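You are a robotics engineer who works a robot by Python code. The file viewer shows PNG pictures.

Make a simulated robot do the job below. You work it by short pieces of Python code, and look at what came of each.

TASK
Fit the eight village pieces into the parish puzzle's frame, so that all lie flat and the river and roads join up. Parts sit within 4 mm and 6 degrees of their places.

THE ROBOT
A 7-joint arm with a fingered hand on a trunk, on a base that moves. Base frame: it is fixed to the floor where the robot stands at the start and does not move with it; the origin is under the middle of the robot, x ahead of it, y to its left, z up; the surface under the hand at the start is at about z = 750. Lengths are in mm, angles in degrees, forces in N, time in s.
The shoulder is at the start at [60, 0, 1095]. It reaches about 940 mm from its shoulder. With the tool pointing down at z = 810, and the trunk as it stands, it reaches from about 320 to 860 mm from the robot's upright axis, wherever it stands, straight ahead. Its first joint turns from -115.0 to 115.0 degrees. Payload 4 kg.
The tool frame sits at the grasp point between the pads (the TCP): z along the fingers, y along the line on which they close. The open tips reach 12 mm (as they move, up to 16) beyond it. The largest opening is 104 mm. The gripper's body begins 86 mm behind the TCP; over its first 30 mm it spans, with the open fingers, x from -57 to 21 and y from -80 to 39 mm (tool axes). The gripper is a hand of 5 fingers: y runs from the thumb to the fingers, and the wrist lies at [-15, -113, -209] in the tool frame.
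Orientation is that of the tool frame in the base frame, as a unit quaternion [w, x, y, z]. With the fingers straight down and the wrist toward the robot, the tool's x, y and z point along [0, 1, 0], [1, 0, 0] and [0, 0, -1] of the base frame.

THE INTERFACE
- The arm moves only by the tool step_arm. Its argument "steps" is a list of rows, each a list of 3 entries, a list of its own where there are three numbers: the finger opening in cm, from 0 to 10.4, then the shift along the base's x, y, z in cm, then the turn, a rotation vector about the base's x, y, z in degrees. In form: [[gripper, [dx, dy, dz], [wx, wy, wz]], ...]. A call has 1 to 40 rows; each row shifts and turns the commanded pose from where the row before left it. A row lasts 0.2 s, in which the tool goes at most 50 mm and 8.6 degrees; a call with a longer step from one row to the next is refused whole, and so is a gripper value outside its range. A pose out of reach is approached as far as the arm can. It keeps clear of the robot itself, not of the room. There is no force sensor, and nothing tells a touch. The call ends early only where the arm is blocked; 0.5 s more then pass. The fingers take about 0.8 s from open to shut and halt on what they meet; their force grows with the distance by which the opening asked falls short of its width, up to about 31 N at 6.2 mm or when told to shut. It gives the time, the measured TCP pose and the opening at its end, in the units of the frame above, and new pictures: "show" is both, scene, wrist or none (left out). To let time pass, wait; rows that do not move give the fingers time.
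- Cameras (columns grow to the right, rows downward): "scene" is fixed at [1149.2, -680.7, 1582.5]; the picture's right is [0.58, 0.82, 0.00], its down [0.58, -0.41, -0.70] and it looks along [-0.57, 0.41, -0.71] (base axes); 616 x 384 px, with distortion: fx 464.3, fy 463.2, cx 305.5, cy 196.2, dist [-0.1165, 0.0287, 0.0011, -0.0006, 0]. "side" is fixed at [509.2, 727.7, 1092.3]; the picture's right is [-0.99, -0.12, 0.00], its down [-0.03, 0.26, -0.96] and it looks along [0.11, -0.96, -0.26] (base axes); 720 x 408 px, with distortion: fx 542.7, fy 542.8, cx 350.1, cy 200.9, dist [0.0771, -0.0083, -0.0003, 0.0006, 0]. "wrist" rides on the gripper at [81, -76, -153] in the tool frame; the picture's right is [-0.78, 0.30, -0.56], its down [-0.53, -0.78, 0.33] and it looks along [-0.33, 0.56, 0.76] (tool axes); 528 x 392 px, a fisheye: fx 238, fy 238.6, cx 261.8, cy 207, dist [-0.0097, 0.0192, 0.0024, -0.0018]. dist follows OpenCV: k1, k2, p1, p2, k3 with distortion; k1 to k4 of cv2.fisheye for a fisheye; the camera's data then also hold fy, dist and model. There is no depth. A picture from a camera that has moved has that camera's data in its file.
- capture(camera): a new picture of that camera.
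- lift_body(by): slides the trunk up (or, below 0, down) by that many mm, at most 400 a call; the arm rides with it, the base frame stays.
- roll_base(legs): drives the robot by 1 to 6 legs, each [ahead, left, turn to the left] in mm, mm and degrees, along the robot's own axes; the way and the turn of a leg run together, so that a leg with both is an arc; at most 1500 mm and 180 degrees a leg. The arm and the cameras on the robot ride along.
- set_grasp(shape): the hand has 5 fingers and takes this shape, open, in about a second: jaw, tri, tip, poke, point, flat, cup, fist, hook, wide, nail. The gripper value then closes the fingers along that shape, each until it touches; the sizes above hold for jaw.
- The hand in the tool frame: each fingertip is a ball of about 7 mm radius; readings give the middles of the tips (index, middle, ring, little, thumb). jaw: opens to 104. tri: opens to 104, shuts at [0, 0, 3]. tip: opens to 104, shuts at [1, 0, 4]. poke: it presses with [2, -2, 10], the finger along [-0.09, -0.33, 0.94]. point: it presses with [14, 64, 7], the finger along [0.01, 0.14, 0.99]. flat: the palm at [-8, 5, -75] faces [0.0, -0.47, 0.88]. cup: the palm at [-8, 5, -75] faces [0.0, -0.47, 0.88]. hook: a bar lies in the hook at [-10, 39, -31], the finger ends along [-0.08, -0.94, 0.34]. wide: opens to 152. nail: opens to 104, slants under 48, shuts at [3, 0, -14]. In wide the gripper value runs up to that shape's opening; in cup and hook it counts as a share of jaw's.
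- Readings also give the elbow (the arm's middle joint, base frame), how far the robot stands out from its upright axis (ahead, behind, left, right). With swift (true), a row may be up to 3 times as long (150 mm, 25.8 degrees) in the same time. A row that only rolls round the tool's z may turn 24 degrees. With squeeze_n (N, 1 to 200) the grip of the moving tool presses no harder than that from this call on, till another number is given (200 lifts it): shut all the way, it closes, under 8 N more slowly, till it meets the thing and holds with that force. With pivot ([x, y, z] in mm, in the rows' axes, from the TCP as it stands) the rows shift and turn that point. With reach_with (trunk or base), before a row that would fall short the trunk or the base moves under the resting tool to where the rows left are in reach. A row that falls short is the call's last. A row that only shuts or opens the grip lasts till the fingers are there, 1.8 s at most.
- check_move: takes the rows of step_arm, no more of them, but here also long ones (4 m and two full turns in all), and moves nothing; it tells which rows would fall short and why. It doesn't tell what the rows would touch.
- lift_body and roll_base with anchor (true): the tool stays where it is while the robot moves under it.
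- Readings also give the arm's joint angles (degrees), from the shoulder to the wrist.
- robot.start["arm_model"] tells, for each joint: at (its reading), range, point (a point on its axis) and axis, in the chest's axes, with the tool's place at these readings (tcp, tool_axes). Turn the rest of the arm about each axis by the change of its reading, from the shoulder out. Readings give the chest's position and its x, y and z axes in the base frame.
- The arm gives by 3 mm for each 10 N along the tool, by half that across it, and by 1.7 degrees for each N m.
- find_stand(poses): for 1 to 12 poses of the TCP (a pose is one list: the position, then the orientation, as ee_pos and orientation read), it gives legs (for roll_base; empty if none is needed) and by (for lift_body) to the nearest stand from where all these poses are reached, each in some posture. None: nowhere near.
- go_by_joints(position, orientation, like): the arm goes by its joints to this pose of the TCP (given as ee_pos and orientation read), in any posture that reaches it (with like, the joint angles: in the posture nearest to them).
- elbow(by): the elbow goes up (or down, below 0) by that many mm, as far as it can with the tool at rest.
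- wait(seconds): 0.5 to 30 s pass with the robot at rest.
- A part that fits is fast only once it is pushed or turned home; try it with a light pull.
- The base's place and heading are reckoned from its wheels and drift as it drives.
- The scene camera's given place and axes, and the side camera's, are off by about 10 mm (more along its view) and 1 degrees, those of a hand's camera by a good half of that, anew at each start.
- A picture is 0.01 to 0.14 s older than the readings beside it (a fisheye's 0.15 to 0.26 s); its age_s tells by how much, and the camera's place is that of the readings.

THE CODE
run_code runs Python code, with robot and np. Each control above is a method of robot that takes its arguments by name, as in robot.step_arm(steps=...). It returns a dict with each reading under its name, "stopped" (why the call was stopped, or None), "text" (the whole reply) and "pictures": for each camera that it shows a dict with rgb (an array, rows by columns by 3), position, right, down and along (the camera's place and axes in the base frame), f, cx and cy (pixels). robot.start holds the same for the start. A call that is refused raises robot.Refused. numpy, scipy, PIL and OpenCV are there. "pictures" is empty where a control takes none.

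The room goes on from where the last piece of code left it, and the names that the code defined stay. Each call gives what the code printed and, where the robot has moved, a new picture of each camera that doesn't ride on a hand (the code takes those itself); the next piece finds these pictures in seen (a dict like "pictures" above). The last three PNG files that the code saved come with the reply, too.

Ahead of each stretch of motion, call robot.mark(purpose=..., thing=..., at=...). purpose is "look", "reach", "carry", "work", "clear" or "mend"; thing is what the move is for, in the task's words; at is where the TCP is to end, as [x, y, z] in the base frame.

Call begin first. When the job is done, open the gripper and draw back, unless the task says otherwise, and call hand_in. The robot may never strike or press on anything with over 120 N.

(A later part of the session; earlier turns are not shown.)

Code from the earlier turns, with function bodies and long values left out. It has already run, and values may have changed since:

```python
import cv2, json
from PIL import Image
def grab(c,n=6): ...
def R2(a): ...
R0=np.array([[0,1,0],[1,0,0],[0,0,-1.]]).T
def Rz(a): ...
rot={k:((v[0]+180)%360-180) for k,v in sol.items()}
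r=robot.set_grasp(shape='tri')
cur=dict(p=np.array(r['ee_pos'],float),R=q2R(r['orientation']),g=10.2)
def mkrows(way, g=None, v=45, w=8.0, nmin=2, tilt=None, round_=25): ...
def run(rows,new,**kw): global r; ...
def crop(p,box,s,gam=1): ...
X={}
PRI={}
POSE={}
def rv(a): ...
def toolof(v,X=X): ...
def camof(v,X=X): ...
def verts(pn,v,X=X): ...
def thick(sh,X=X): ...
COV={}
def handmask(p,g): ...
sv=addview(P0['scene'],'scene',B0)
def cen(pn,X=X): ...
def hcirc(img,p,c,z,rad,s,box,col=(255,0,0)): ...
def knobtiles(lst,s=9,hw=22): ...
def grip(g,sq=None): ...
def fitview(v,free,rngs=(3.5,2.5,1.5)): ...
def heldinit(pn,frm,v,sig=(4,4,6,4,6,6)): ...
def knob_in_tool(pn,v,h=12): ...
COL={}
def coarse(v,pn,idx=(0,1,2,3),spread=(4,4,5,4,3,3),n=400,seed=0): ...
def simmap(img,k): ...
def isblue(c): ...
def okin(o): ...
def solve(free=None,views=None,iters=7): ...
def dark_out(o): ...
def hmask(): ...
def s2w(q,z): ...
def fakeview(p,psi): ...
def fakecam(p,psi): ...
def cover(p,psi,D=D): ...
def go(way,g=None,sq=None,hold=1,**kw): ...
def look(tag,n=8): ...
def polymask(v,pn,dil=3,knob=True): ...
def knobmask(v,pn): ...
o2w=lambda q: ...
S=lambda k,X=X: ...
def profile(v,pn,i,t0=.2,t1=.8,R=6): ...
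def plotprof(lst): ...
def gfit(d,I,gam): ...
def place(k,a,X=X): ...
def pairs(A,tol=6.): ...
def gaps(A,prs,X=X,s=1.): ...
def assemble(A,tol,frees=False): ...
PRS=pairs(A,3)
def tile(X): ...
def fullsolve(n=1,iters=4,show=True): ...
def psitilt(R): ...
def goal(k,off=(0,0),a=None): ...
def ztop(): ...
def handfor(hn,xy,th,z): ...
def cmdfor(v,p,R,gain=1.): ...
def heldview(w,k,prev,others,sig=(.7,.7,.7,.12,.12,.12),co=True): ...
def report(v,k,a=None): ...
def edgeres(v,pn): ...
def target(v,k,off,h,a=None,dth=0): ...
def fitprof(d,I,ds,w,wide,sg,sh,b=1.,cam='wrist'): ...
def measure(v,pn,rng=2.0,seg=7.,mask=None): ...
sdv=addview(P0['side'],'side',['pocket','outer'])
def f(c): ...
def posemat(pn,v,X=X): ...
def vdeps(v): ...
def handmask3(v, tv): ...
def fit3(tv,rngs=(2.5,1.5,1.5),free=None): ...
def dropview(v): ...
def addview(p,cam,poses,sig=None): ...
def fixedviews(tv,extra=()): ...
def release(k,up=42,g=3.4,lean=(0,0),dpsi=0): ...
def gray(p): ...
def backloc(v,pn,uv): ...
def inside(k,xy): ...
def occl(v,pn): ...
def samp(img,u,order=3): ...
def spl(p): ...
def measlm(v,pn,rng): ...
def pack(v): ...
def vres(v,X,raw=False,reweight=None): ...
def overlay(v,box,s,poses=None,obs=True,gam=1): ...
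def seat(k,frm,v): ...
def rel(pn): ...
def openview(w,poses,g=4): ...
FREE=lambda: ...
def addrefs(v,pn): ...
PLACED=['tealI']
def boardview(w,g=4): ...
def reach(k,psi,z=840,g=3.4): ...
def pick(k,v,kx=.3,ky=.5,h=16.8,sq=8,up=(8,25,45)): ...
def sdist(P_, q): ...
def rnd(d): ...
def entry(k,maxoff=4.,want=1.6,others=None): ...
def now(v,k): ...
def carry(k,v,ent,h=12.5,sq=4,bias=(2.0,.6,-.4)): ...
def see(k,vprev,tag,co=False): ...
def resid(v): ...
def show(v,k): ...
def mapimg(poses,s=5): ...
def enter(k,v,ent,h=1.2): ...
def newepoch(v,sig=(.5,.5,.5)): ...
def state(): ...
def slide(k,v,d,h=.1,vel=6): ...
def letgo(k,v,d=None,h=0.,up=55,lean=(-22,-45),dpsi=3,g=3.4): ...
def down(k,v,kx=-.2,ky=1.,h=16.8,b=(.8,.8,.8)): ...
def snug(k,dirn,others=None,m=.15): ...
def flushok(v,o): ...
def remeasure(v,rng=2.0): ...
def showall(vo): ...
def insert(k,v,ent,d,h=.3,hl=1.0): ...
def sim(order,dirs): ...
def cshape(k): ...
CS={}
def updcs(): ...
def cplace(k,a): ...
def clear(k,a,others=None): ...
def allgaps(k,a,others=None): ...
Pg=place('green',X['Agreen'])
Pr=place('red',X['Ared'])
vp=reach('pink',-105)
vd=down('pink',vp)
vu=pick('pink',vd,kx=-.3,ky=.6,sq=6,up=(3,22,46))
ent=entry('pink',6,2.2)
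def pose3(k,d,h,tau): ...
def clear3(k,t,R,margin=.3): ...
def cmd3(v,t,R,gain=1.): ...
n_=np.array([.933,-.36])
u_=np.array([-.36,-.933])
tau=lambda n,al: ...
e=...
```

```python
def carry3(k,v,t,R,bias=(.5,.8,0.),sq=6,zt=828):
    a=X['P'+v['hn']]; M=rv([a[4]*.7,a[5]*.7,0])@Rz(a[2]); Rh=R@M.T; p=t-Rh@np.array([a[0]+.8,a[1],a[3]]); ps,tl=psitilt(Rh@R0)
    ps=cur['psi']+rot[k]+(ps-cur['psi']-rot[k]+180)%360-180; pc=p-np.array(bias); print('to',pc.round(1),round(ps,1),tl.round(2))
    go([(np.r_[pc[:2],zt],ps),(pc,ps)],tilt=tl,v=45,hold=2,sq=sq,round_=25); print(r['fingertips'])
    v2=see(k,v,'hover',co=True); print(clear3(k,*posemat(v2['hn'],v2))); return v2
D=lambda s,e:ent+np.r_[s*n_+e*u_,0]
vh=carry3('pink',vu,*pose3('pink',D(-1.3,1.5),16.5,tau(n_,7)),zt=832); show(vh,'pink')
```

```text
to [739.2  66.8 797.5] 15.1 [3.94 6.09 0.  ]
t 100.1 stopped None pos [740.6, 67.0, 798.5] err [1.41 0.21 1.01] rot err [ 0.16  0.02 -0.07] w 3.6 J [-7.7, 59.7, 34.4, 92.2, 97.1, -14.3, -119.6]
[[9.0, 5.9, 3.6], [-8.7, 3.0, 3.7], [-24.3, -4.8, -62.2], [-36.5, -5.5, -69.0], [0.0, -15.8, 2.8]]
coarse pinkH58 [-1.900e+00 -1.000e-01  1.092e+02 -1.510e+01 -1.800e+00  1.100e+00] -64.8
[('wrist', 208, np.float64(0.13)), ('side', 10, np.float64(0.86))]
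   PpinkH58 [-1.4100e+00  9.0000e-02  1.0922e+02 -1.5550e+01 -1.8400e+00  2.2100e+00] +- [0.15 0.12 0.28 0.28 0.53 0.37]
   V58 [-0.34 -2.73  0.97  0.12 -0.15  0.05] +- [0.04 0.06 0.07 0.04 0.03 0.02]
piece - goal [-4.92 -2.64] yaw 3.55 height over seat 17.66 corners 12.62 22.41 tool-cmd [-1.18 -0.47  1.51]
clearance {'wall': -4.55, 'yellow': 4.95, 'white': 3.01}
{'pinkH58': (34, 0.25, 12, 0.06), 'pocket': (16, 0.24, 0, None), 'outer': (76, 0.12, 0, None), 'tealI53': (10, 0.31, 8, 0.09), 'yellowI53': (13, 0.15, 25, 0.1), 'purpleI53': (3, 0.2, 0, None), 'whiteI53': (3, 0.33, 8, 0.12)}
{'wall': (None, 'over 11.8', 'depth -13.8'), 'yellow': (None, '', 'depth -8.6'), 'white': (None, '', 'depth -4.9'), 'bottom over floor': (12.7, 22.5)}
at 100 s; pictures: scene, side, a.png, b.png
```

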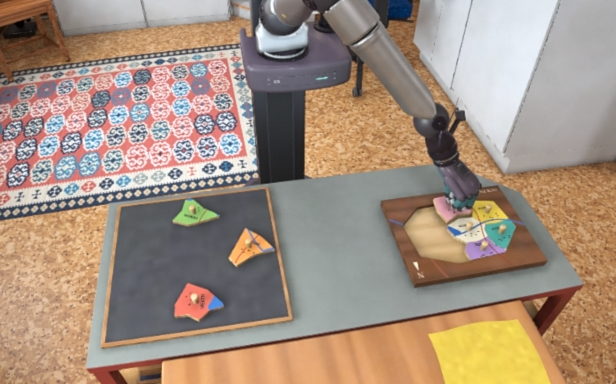

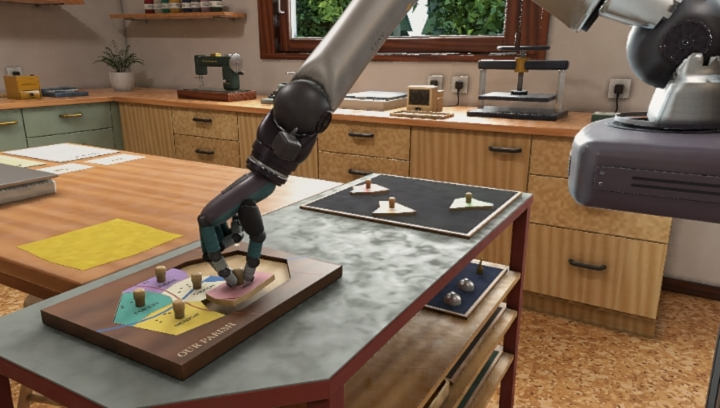

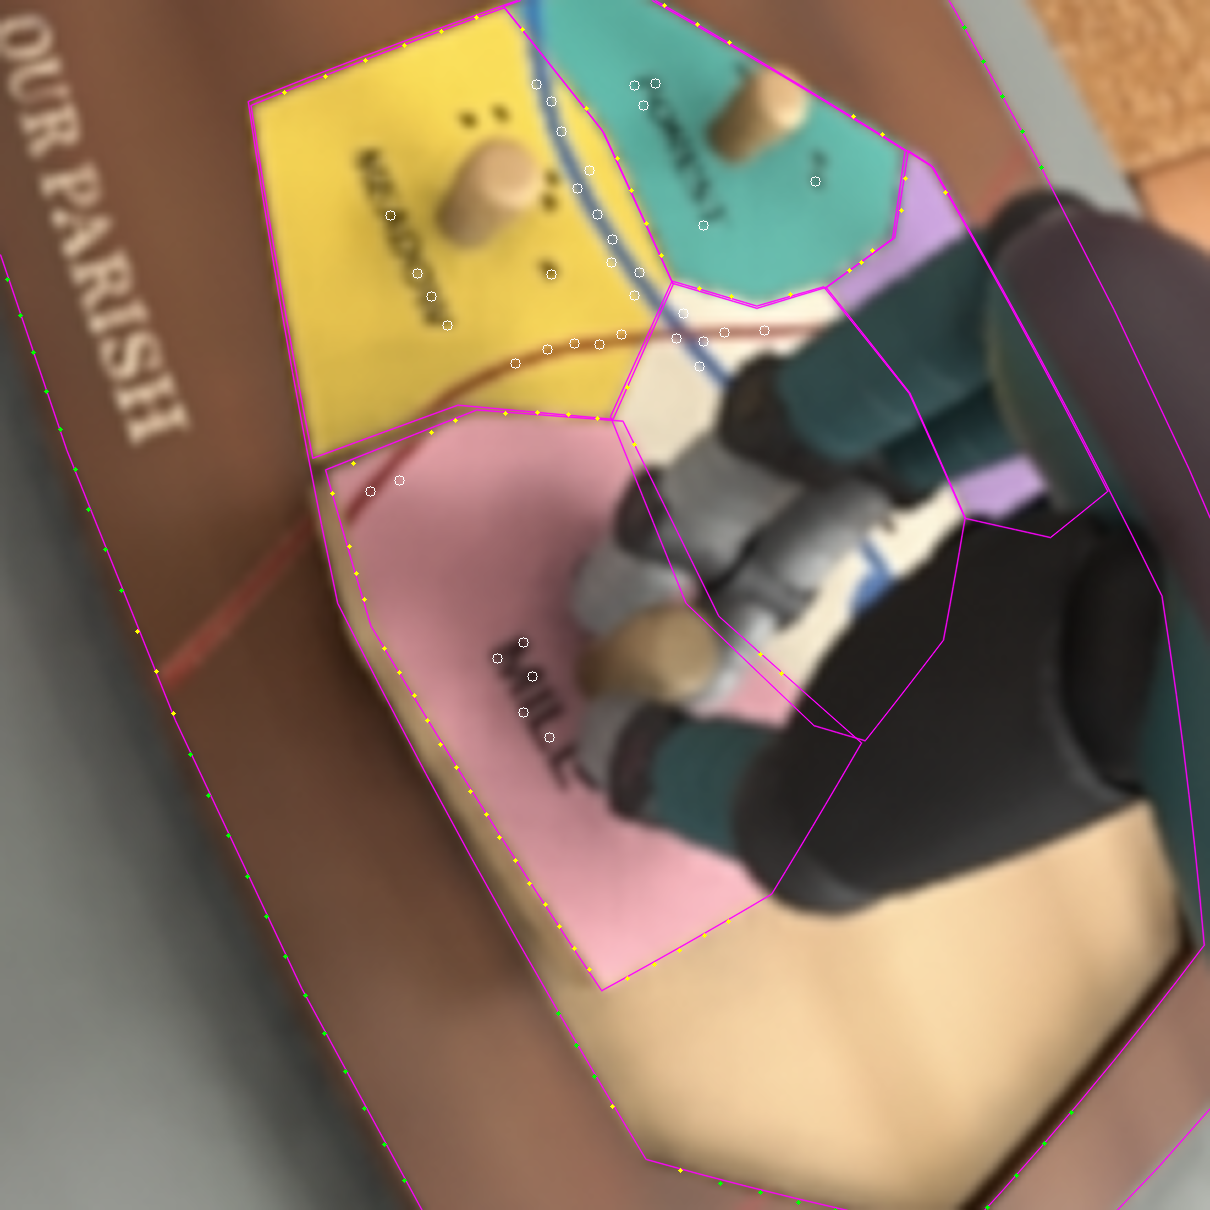

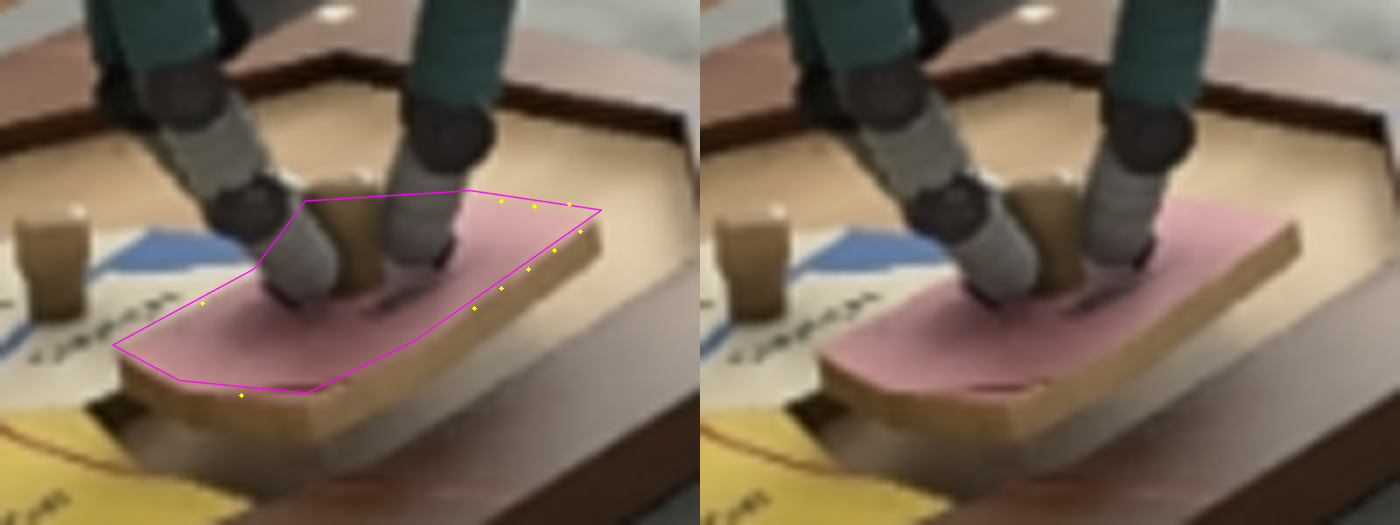

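```python
def oksd(o):
    k=POSE[o['pn']][0]
    if k not in COL: return True
    return (simmap(o['cin'],k)>.08 or isblue(o['cin']) or k=='white') and o['rms']<14
def fixedviews(tv,extra=()):
    v=addview(grab('side',8),'side',[tv['hn']]+list(extra)); v['tv']=tv; v['filt']=oksd; v['mask']=handmask3(v,tv); v['infl']=.8
    for pn in tv['poses']:
        if POSE[pn][1]=='in':
            t=posemat(pn,v)[0]
            if t[1]>posemat(tv['hn'],v)[0][1]: v['mask']|=knobmask(v,pn)
    tv['fx']=[v]; return v
s=vh['fx'][0]; s['filt']=oksd; s['infl']=.8
print(len(measure(s,vh['hn'],3,mask=s['mask'])),len(measure(s,vh['hn'],3)))
fit3(vh,(3.5,2.5,1.5)); report(vh,'pink'); resid(vh); show(vh,'pink')
im=crop(s['p'],(190,240,290,315),7); m=cv2.resize(s['mask'][240:315,190:290],None,fx=7,fy=7,interpolation=cv2.INTER_NEAREST); im[m>0]//=2; Image.fromarray(im).save('c.png')
```

```text
12 17
[('wrist', 209, np.float64(0.14)), ('side', 14, np.float64(0.24))]
   PpinkH58 [ -0.79  -0.56 109.14 -16.76  -2.99   1.44] +- [0.12 0.1  0.25 0.23 0.35 0.33]
   V58 [-0.34 -2.72  0.95  0.12 -0.16  0.05] +- [0.04 0.06 0.07 0.04 0.03 0.02]
piece - goal [-4.28 -3.02] yaw 3.56 height over seat 16.33 corners 12.02 20.77 tool-cmd [-1.18 -0.46  1.48]
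{'pinkH58': (35, 0.21, 12, 0.1), 'pocket': (16, 0.24, 0, None), 'outer': (76, 0.11, 0, None), 'tealI53': (10, 0.31, 8, 0.09), 'yellowI53': (13, 0.15, 25, 0.1), 'purpleI53': (3, 0.19, 0, None), 'whiteI53': (3, 0.33, 8, 0.12)}
at 100 s; pictures: a.png, b.png, c.png
```

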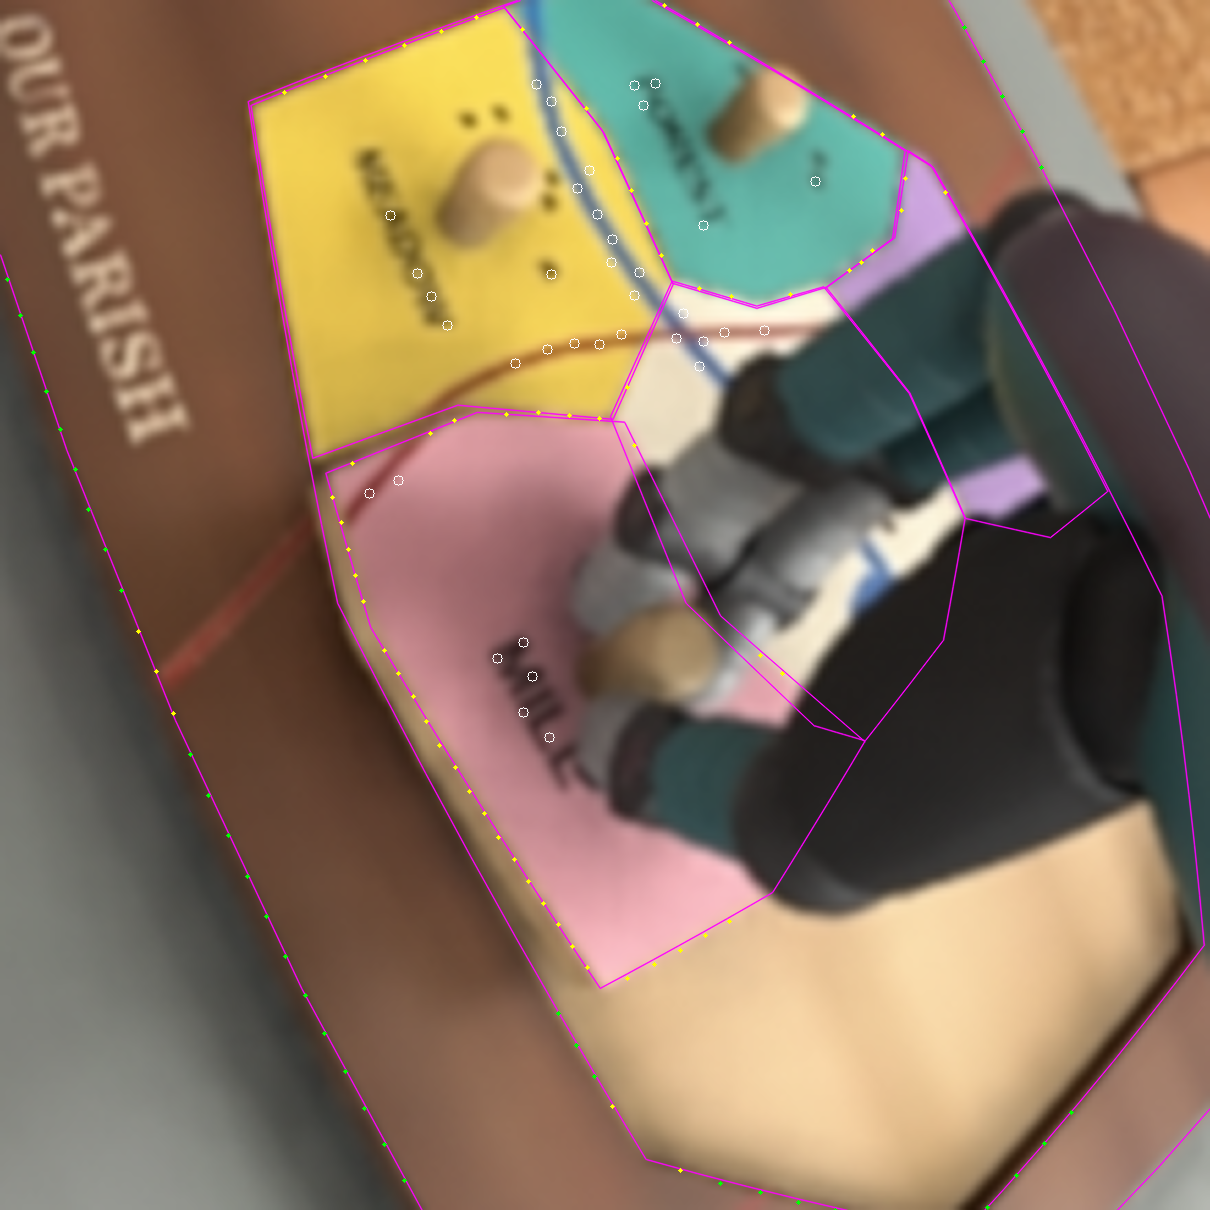

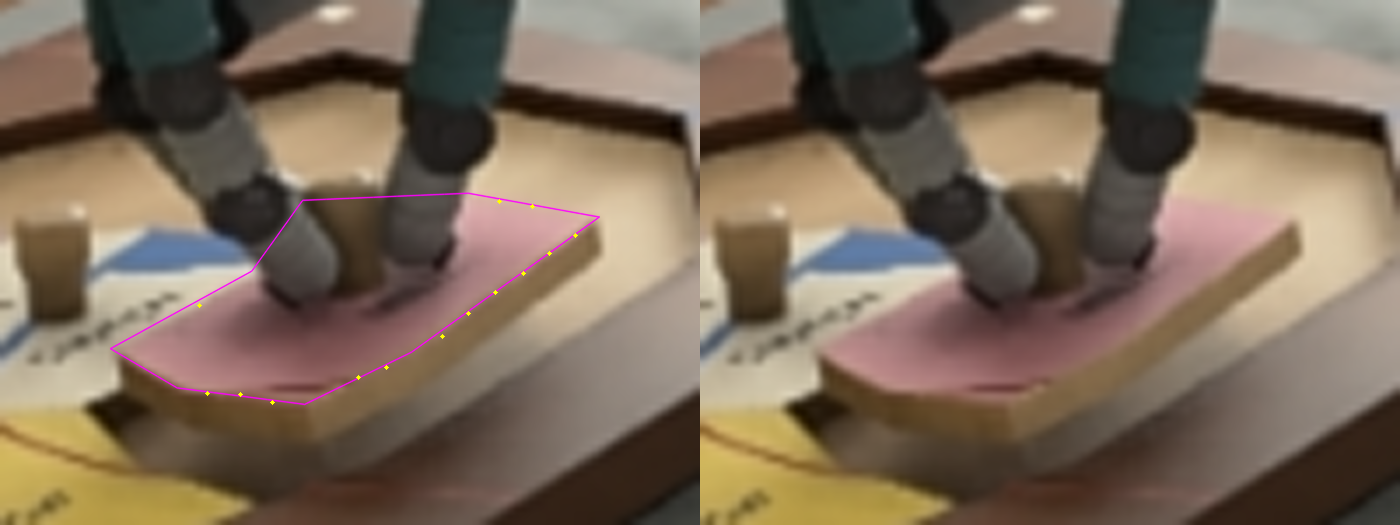

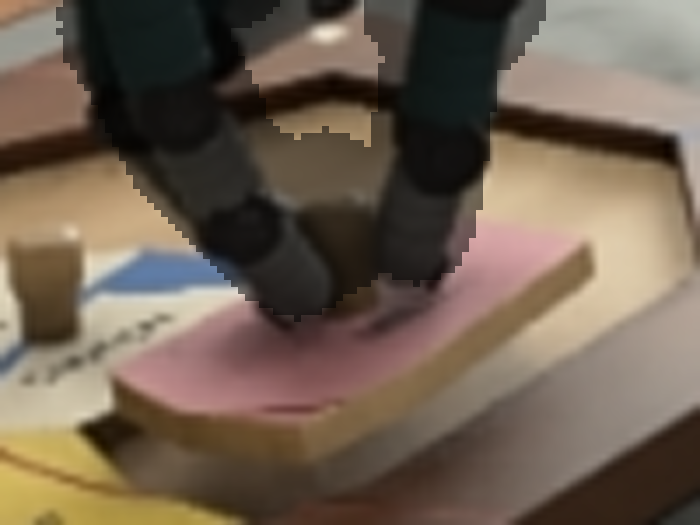

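```python
def framecheck():
    out=[]
    tmp=[]
    for c in ('side','scene'):
        v=dict(p=grab(c,6),cam=c,poses=['outer'],id=-1,obs=None,filt=okin); v['p']['f32']=v['p']['rgb'].astype(np.float32); remeasure(v,2); tmp.append(v); print(c,edgeres(v,'outer'))
    a=X['Ppocket'].copy(); solve(['Ppocket'],tmp); print('frame shift',(X['Ppocket']-a).round(2),COV['Ppocket'].round(2)); X['Ppocket'][:]=a
framecheck(); print('start',edgeres(sdv,'outer'),edgeres(sv,'outer'))
print(edgeres(vh,'outer'),edgeres(vh,'pocket'),edgeres(vh,vh['hn']))
```

```text
side {0: (26, -0.03), 1: (11, 0.85), 2: (23, -0.04), 3: (21, -0.04)}
scene {0: (11, -0.08), 1: (12, -0.1), 2: (19, -0.11), 3: (11, -0.1)}
frame shift [0.04 0.05 0.  ] [0.04 0.04 0.02]
start {0: (26, -0.04), 1: (16, 0.23), 2: (27, -0.02), 3: (21, -0.02)} {0: (16, -0.06), 1: (12, 0.05), 2: (19, -0.07), 3: (11, -0.07)}
{0: (38, 0.08), 1: (6, 0.18), 2: (9, 0.09), 3: (23, -0.02)} {2: (4, 0.22), 3: (8, 0.53), 4: (4, 0.08)} {-1: (12, 0.05), 1: (2, 0.55), 2: (1, 0.28), 3: (4, -0.42), 4: (3, 0.21), 5: (5, 0.13), 6: (15, -0.13), 7: (5, -0.77)}
at 100 s; pictures: none, as the robot has not moved
```

```python
def path3(v,k,specs,vels,hold=2):
    c0=dict(cur); rows=[]
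    for (d,h,ta),vel in zip(specs,vels):
        pc,ps,tl=cmd3(v,*pose3(k,d,h,ta)); print('step',(pc-cur['p']).round(2),round(ps-cur['psi'],2),tl.round(2))
        rr,new=mkrows([(pc,ps)],tilt=tl,v=vel,w=4,nmin=max(1,int(np.ceil(np.linalg.norm(tl-cur['tilt'])/2.5)))); rows+=rr; cur.update(new)
    new=dict(cur); cur.update(c0); rows+=[[0.,[0,0,0],[0,0,0]]]*hold
    c=robot.check_move(steps=rows); assert c['text'].startswith('every'),c['text']
    return run(rows,new)
def see2(k,v,tag):
    v2=see(k,v,tag); fr=newepoch(v2,(.4,.4,.4)); fit3(v2,(2.5,1.5),['P'+v2['hn'],'V%d'%v2['id']]+fr); report(v2,k); state(); print(clear3(k,*posemat(v2['hn'],v2))); return v2
path3(vh,'pink',[(D(-1.3,1.5),13,tau(n_,7)),(D(-1.3,1.5),6.3,tau(n_,7)),(D(1.1,.8),6.3,tau(n_,7))],[6,5,2.5])
vl=see2('pink',vh,'tip'); show(vl,'pink')
```

```text
step [ 2.14  1.18 -3.35] -3.61 [ 5.66  5.72 -0.  ]
step [ 0.   0.  -6.7] 0.0 [ 5.66  5.72 -0.  ]
step [ 2.49 -0.2   0.  ] 0.0 [ 5.66  5.72 -0.  ]
t 102.2 stopped None pos [745.0, 67.6, 787.6] err [ 1.19 -0.17  0.16] rot err [-0.05  0.06  0.04] w 6.0 J [-10.6, 59.9, 30.2, 91.5, 91.6, -11.9, -108.7]
[('wrist', 205, np.float64(0.14)), ('side', 17, np.float64(0.14))]
   PpinkH60 [ -0.88   0.31 109.11 -14.67  -1.2    1.34] +- [0.13 0.08 0.33 0.18 0.3  0.27]
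   V60 [-1.11 -1.7   0.03  0.1  -0.11  0.09] +- [0.04 0.05 0.07 0.03 0.03 0.02]
piece - goal [ 0.04 -1.26] yaw -0.01 height over seat 6.69 corners 0.18 11.65 tool-cmd [-1.52 -0.84 -0.3 ]
clearance {'wall': 1.08, 'yellow': 0.96, 'white': -0.47}
{'pinkH60': (14, 0.29, 12, 0.02), 'pocket': (17, 0.49, 0, None), 'outer': (76, 0.1, 0, None), 'tealI53': (11, 0.27, 15, 0.2), 'yellowI53': (14, 0.18, 29, 0.11), 'purpleI53': (4, 0.47, 0, None), 'whiteI53': (3, 0.17, 10, 0.11)}
[('wrist', 206, np.float64(0.12)), ('side', 17, np.float64(0.15))]
   PpinkH60 [ -0.91   0.34 109.15 -14.66  -0.91   1.33] +- [0.13 0.08 0.33 0.19 0.31 0.28]
   V60 [-0.9  -1.27  0.01 -0.08 -0.12  0.06] +- [0.06 0.12 0.07 0.06 0.03 0.03]
   PtealI60 [ 8.5454e+02  1.1186e+02 -2.3980e+01  2.0000e-02  0.0000e+00 -0.0000e+00] +- [0.13 0.11 0.21 0.08 0.05 0.05]
   PyellowI60 [ 7.8934e+02  1.3573e+02 -6.9340e+01  0.0000e+00 -1.0000e-02 -1.0000e-02] +- [0.09 0.1  0.1  0.08 0.05 0.05]
   PpurpleI60 [ 8.6054e+02  3.6020e+01 -4.0310e+01 -1.0000e-02 -0.0000e+00  0.0000e+00] +- [0.36 0.3  0.38 0.08 0.05 0.05]
   PwhiteI60 [ 802.08   52.17 -104.79    0.      0.     -0.  ] +- [0.14 0.12 0.19 0.08 0.05 0.05]
piece - goal [ 0.22 -0.84] yaw -0.03 height over seat 6.68 corners 0.07 11.72 tool-cmd [-1.31 -0.4  -0.32]
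teal [-0.22  1.16  0.74] +- [0.13 0.11 0.21] {'wall': -0.16, 'yellow': 0.01, 'purple': 0.06, 'white': -0.58}
yellow [-0.26  0.18  0.29] +- [0.09 0.1  0.1 ] {'wall': 0.16, 'teal': 0.01, 'white': -0.61}
purple [-0.04  1.5  -0.28] +- [0.36 0.3  0.38] {'wall': 0.08, 'teal': 0.06, 'white': -0.06}
white [0.49 1.76 0.28] +- [0.14 0.12 0.19] {'wall': 46.01, 'teal': -0.58, 'yellow': -0.61, 'purple': -0.06}
{'wall': (12.31, 'over 3.7', 'depth -3.9'), 'yellow': (1.09, '', 'depth -3.6'), 'white': (0.18, '', 'depth 4.4'), 'bottom over floor': (0.1, 11.8)}
at 102 s; pictures: scene, side, a.png, b.png
```

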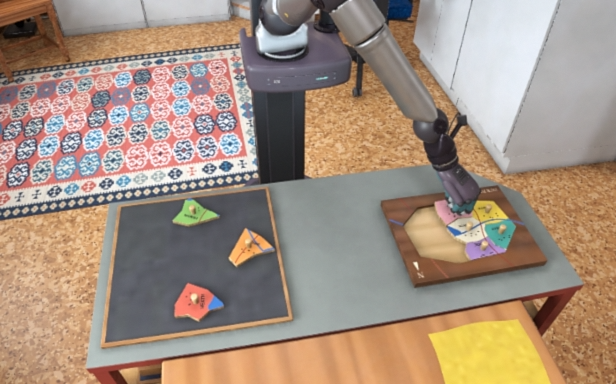

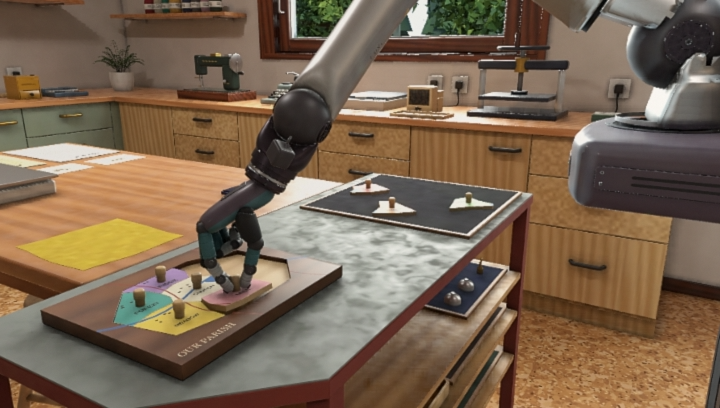

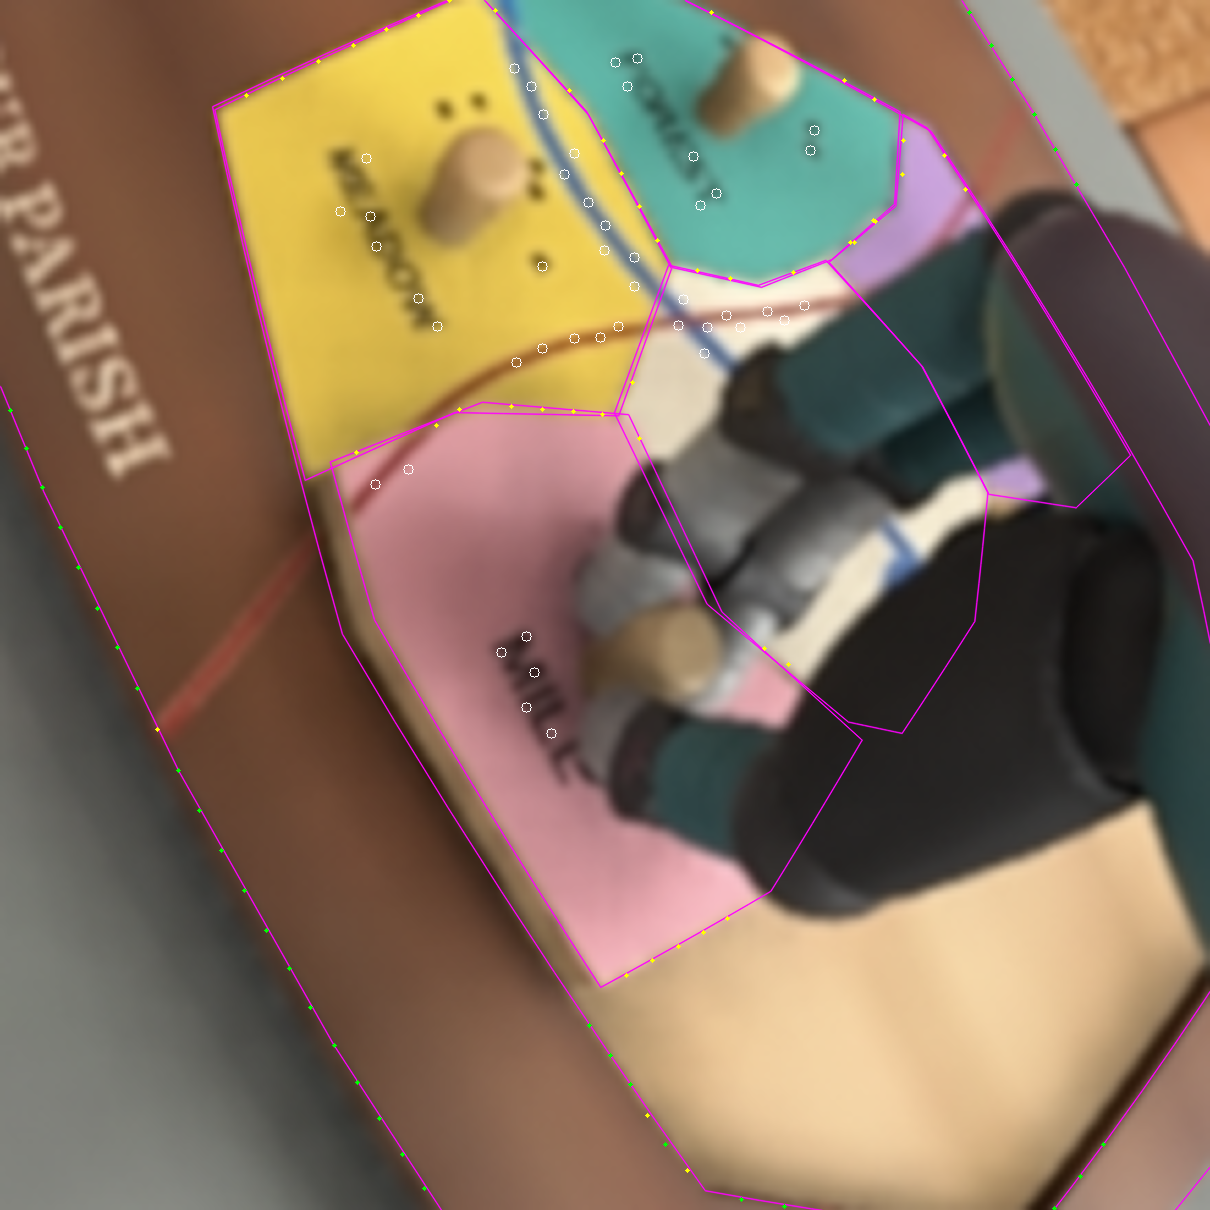

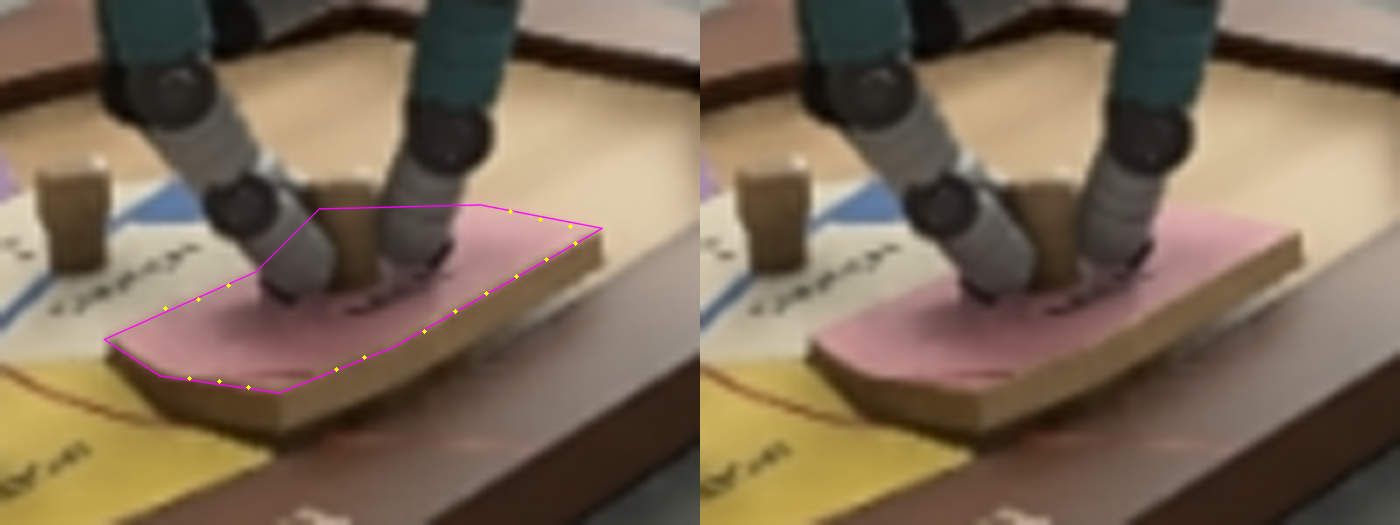

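```python
path3(vl,'pink',[(D(1.0,.7),4.2,tau(n_,4.5)),(D(.6,.4),.5,tau(n_,0))],[2.5,2.5])
vs_=see2('pink',vl,'set'); show(vs_,'pink')
```

```text
step [-0.51  0.18 -2.33] 0.01 [ 2.86  3.16 -0.  ]
step [-1.34  0.84 -3.59] 0.06 [ 1.23 -1.03 -0.  ]
t 103.9 stopped None pos [742.5, 67.9, 782.3] err [ 0.53 -0.88  0.78] rot err [-0.    0.18  0.02] w 6.0 J [-9.1, 61.8, 34.6, 96.0, 55.5, -21.7, -78.3]
[('wrist', 177, np.float64(0.12)), ('side', 7, np.float64(0.22))]
   PpinkH62 [ -1.13   0.33 109.03 -14.16  -0.88   0.81] +- [0.2  0.14 0.37 0.25 0.64 0.38]
   V62 [-2.93 -1.52 -1.15 -0.05 -0.09  0.09] +- [0.04 0.04 0.06 0.03 0.03 0.02]
piece - goal [-0.54 -1.57] yaw -0.05 height over seat 0.43 corners 0.19 0.64 tool-cmd [-1.65 -0.95 -0.89]
clearance {'wall': 0.62, 'yellow': 1.84, 'white': -0.32}
{'pinkH62': (8, 0.32, 12, 0.02), 'pocket': (15, 0.2, 0, None), 'outer': (73, 0.13, 0, None), 'tealI60': (10, 0.15, 4, 0.04), 'yellowI60': (13, 0.17, 25, 0.13), 'purpleI60': (2, 0.1, 0, None), 'whiteI60': (3, 0.37, 12, 0.03)}
[('wrist', 178, np.float64(0.12)), ('side', 7, np.float64(0.12))]
   PpinkH62 [ -1.16   0.34 108.99 -14.11  -0.94   0.83] +- [0.2  0.14 0.37 0.25 0.64 0.38]
   V62 [-2.73 -1.07 -1.19 -0.23 -0.09  0.04] +- [0.06 0.11 0.07 0.05 0.03 0.03]
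   PtealI62 [ 8.5471e+02  1.1211e+02 -2.4100e+01  2.0000e-02 -0.0000e+00 -0.0000e+00] +- [0.2  0.14 0.32 0.08 0.05 0.05]
   PyellowI62 [ 7.8932e+02  1.3616e+02 -6.9140e+01  0.0000e+00 -0.0000e+00 -2.0000e-02] +- [0.09 0.1  0.11 0.08 0.05 0.05]
   PpurpleI62 [860.53  36.03 -40.3   -0.    -0.     0.  ] +- [0.37 0.4  0.39 0.08 0.05 0.05]
   PwhiteI62 [ 8.0228e+02  5.2470e+01 -1.0481e+02  1.0000e-02  0.0000e+00 -0.0000e+00] +- [0.15 0.12 0.18 0.08 0.05 0.05]
piece - goal [-0.36 -1.17] yaw -0.13 height over seat 0.43 corners 0.25 0.67 tool-cmd [-1.45 -0.5  -0.93]
teal [-0.05  1.42  0.62] +- [0.2  0.14 0.32] {'wall': -0.46, 'yellow': 0.31, 'purple': 0.35, 'white': -0.61}
yellow [-0.27  0.61  0.49] +- [0.09 0.1  0.11] {'wall': -0.21, 'teal': 0.31, 'white': -0.53}
purple [-0.06  1.51 -0.27] +- [0.37 0.4  0.39] {'wall': 0.1, 'teal': 0.35, 'white': -0.16}
white [0.7  2.06 0.26] +- [0.15 0.12 0.18] {'wall': 45.92, 'teal': -0.61, 'yellow': -0.53, 'purple': -0.16}
{'wall': (0.59, '', 'depth 7.6'), 'yellow': (1.65, '', 'depth 7.6'), 'white': (-0.33, '', 'depth 7.4'), 'bottom over floor': (0.2, 0.7)}
at 104 s; pictures: scene, side, a.png, b.png
```

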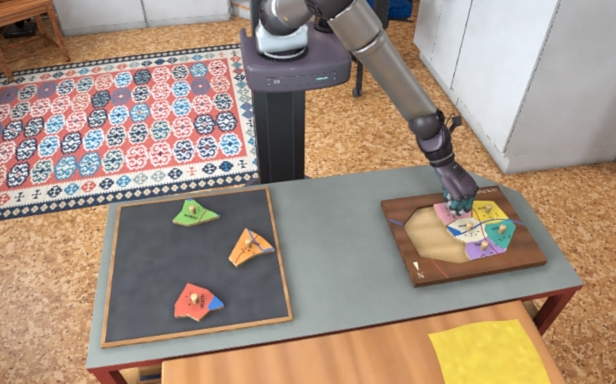

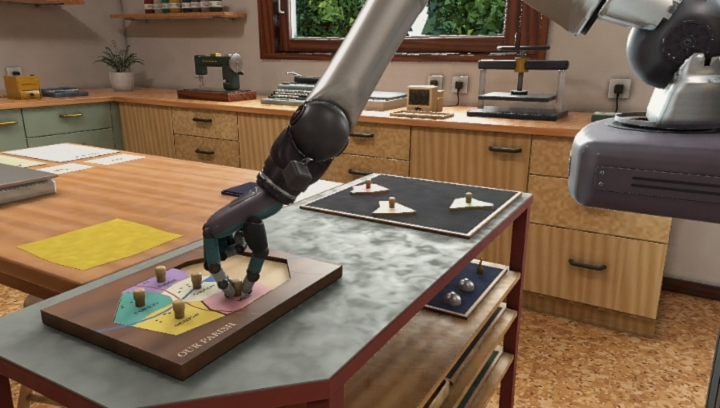

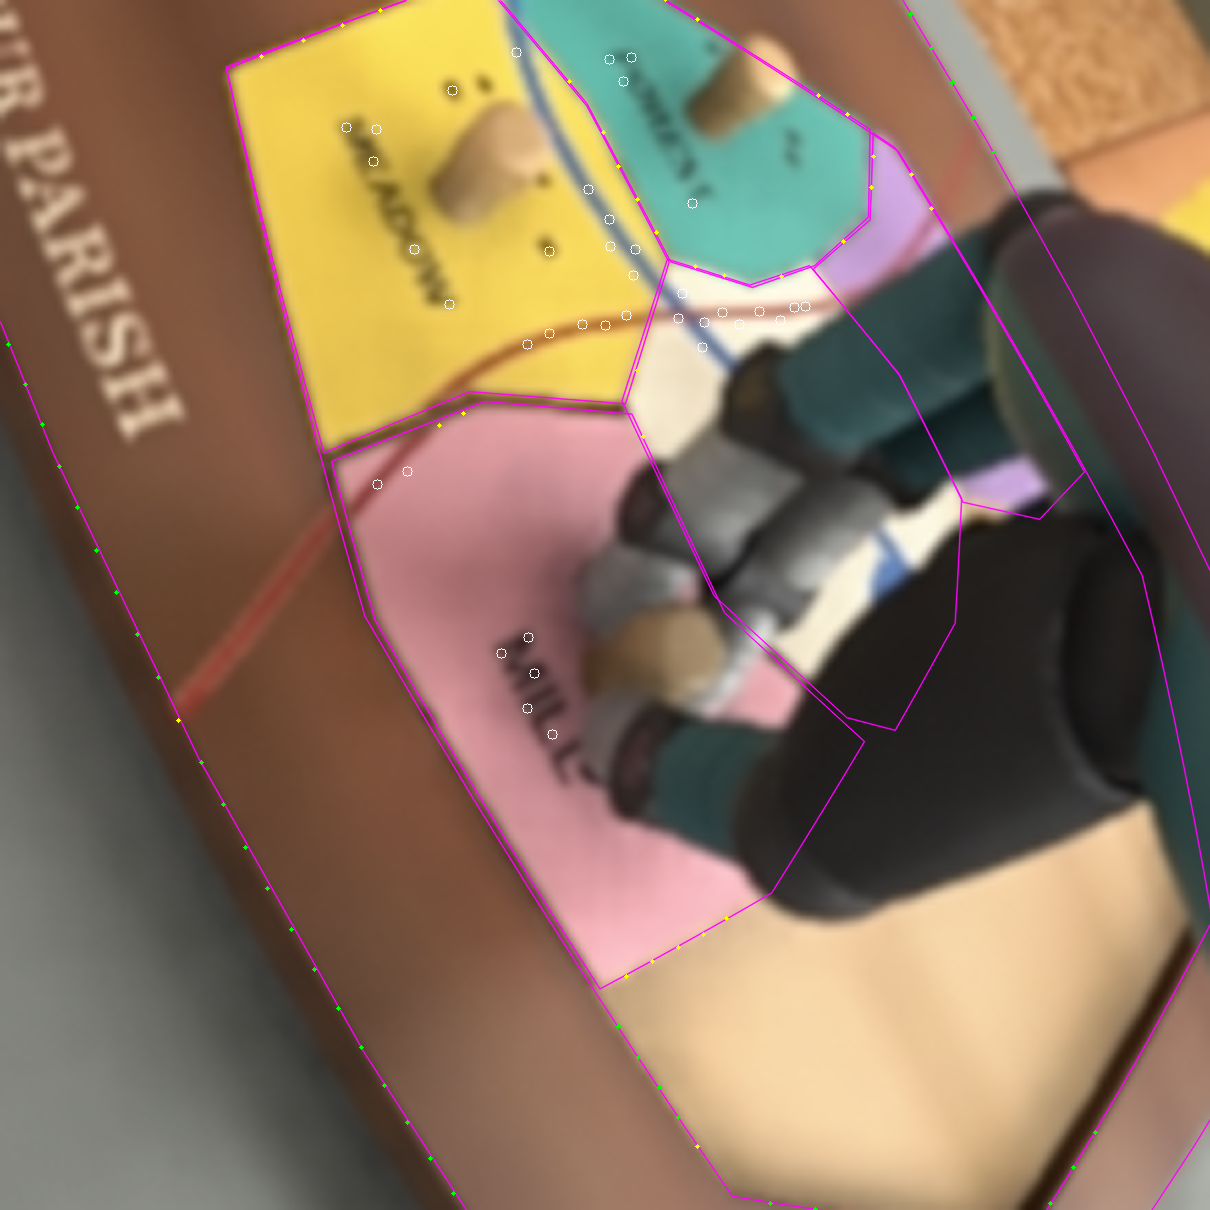

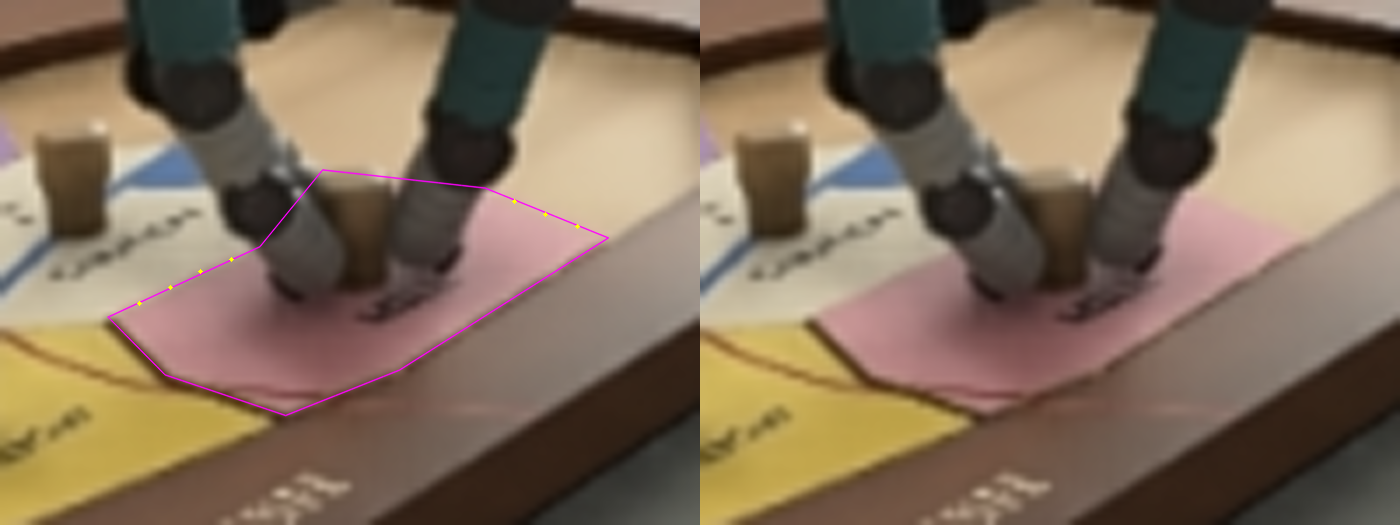

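```python
def letgo(k,v,d=None,h=0.,up=55,lean=(-22,-45),dpsi=3,g=3.4,sq=None):
    if d is not None:
        pc,ps,tl=target(v,k,(0,0),h,a=X['A'+k]+np.array(d)); print('move',(pc-cur['p']).round(2),round(ps-cur['psi'],2))
        rows,new=mkrows([(pc,ps)],v=3,nmin=2); run(rows+[[0.,[0,0,0],[0,0,0]]],new,**({} if sq is None else {'squeeze_n':sq}))
    robot.mark(purpose='clear',thing=k+' village piece',at=[float(a) for a in cur['p']+[lean[0],lean[1],up]])
    cur['g']=g
    rows,new=mkrows([(cur['p']+[0,0,24],cur['psi']),(cur['p']+[lean[0],lean[1],up],cur['psi']+dpsi)],v=28,tilt=(0,0,0),round_=8)
    rows=[[g,[0,0,0],[0,0,0]]]+rows+[[g,[0,0,0],[0,0,0]]]*2
    c=robot.check_move(steps=rows); assert c['text'].startswith('every'),c['text']
    run(rows,new); w=look(k+'_left')
    v2=openview(w,['pocket','outer']+PLACED); seat(k,v['hn'],v); PLACED.append(k+'I')
    if d is not None: xy,th=goal(k,a=X['A'+k]+np.array(d)); X['P'+k+'I'][:2]=xy
    _m=v2['mask']; v2['mask']=_m|polymask(v2,k+'I',4)
    for rng in (4,2.5): remeasure(v2,rng); solve(['V%d'%v2['id']],[v2])
    v2['mask']=_m; v2['poses'].append(k+'I')
    fr=newepoch(v2,(.7,.7,.7)); PRI[fr[-1]][1][:3]=3
    s=addview(grab('side',6),'side',list(PLACED)); s['filt']=okin; s['infl']=2.; s['mask']=handmask3(s,v2); v2['fx']=[s]
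    fit3(v2,(3,2,1.5),['V%d'%v2['id']]+fr); resid(v2); state(); return v2
vo=letgo('pink',vs_,(-.1,.9,0),h=.1,lean=(-8,-40),dpsi=-14,sq=3); 
Image.fromarray(overlay(vo,(80,110,380,392),4.3)).save('a.png'); Image.fromarray(crop(vo['fx'][0]['p'],(95,230,305,350),6)).save('b.png')
```

```text
move [ 0.32  2.03 -0.33] 0.13
t 104.9 stopped None pos [742.6, 70.8, 782.1] err [ 0.31 -0.01  0.91] rot err [-0.    0.18 -0.11] w 3.9 J [-9.3, 61.8, 34.6, 95.9, 55.8, -21.8, -78.3]
t 107.9 stopped None pos [734.7, 29.5, 836.7] err [ 0.41 -1.31  0.51] rot err [0.01 0.32 0.18] w 34.2 J [-11.0, 50.6, 30.6, 100.3, 74.8, -25.2, -80.1]
[('wrist', 255, np.float64(0.12)), ('side', 25, np.float64(0.2))]
   V64 [-2.76  1.05 -0.31 -0.11 -0.17  0.03] +- [0.06 0.17 0.09 0.06 0.03 0.02]
   PtealI64 [854.63 112.01 -24.19   0.    -0.     0.  ] +- [0.14 0.13 0.3  0.08 0.05 0.05]
   PyellowI64 [ 7.8936e+02  1.3579e+02 -6.9240e+01  0.0000e+00 -1.0000e-02 -2.0000e-02] +- [0.08 0.1  0.1  0.08 0.05 0.05]
   PpurpleI64 [860.34  36.47 -40.45  -0.     0.    -0.  ] +- [0.4  0.2  0.53 0.08 0.05 0.05]
   PwhiteI64 [ 8.0193e+02  5.1960e+01 -1.0458e+02  1.0000e-02  1.0000e-02 -0.0000e+00] +- [0.09 0.1  0.11 0.08 0.05 0.05]
   PpinkI64 [7.3960e+02 7.0190e+01 1.2141e+02 1.0000e-02 1.0000e-02 0.0000e+00] +- [0.08 0.11 0.14 0.08 0.05 0.05]
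{'pocket': (13, 0.22, 0, None), 'outer': (88, 0.11, 0, None), 'tealI64': (10, 0.05, 14, 0.11), 'yellowI64': (11, 0.19, 39, 0.12), 'purpleI64': (7, 0.17, 2, 0.03), 'whiteI64': (9, 0.17, 34, 0.09), 'pinkI64': (8, 0.17, 20, 0.08)}
teal [-0.12  1.31  0.53] +- [0.14 0.13 0.3 ] {'wall': -0.35, 'yellow': 0.08, 'purple': -0.22, 'white': -0.14}
yellow [-0.24  0.23  0.39] +- [0.08 0.1  0.1 ] {'wall': 0.1, 'teal': 0.08, 'white': -0.71, 'pink': 0.33}
purple [-0.24  1.96 -0.42] +- [0.4  0.2  0.53] {'wall': 0.04, 'teal': -0.22, 'white': -0.42}
white [0.34 1.55 0.49] +- [0.09 0.1  0.11] {'wall': 46.11, 'teal': -0.14, 'yellow': -0.71, 'purple': -0.42, 'pink': 0.64}
pink [-0.3   0.41  0.7 ] +- [0.08 0.11 0.14] {'wall': -0.27, 'yellow': 0.33, 'white': 0.64}
at 108 s; pictures: scene, side, a.png, b.png
```

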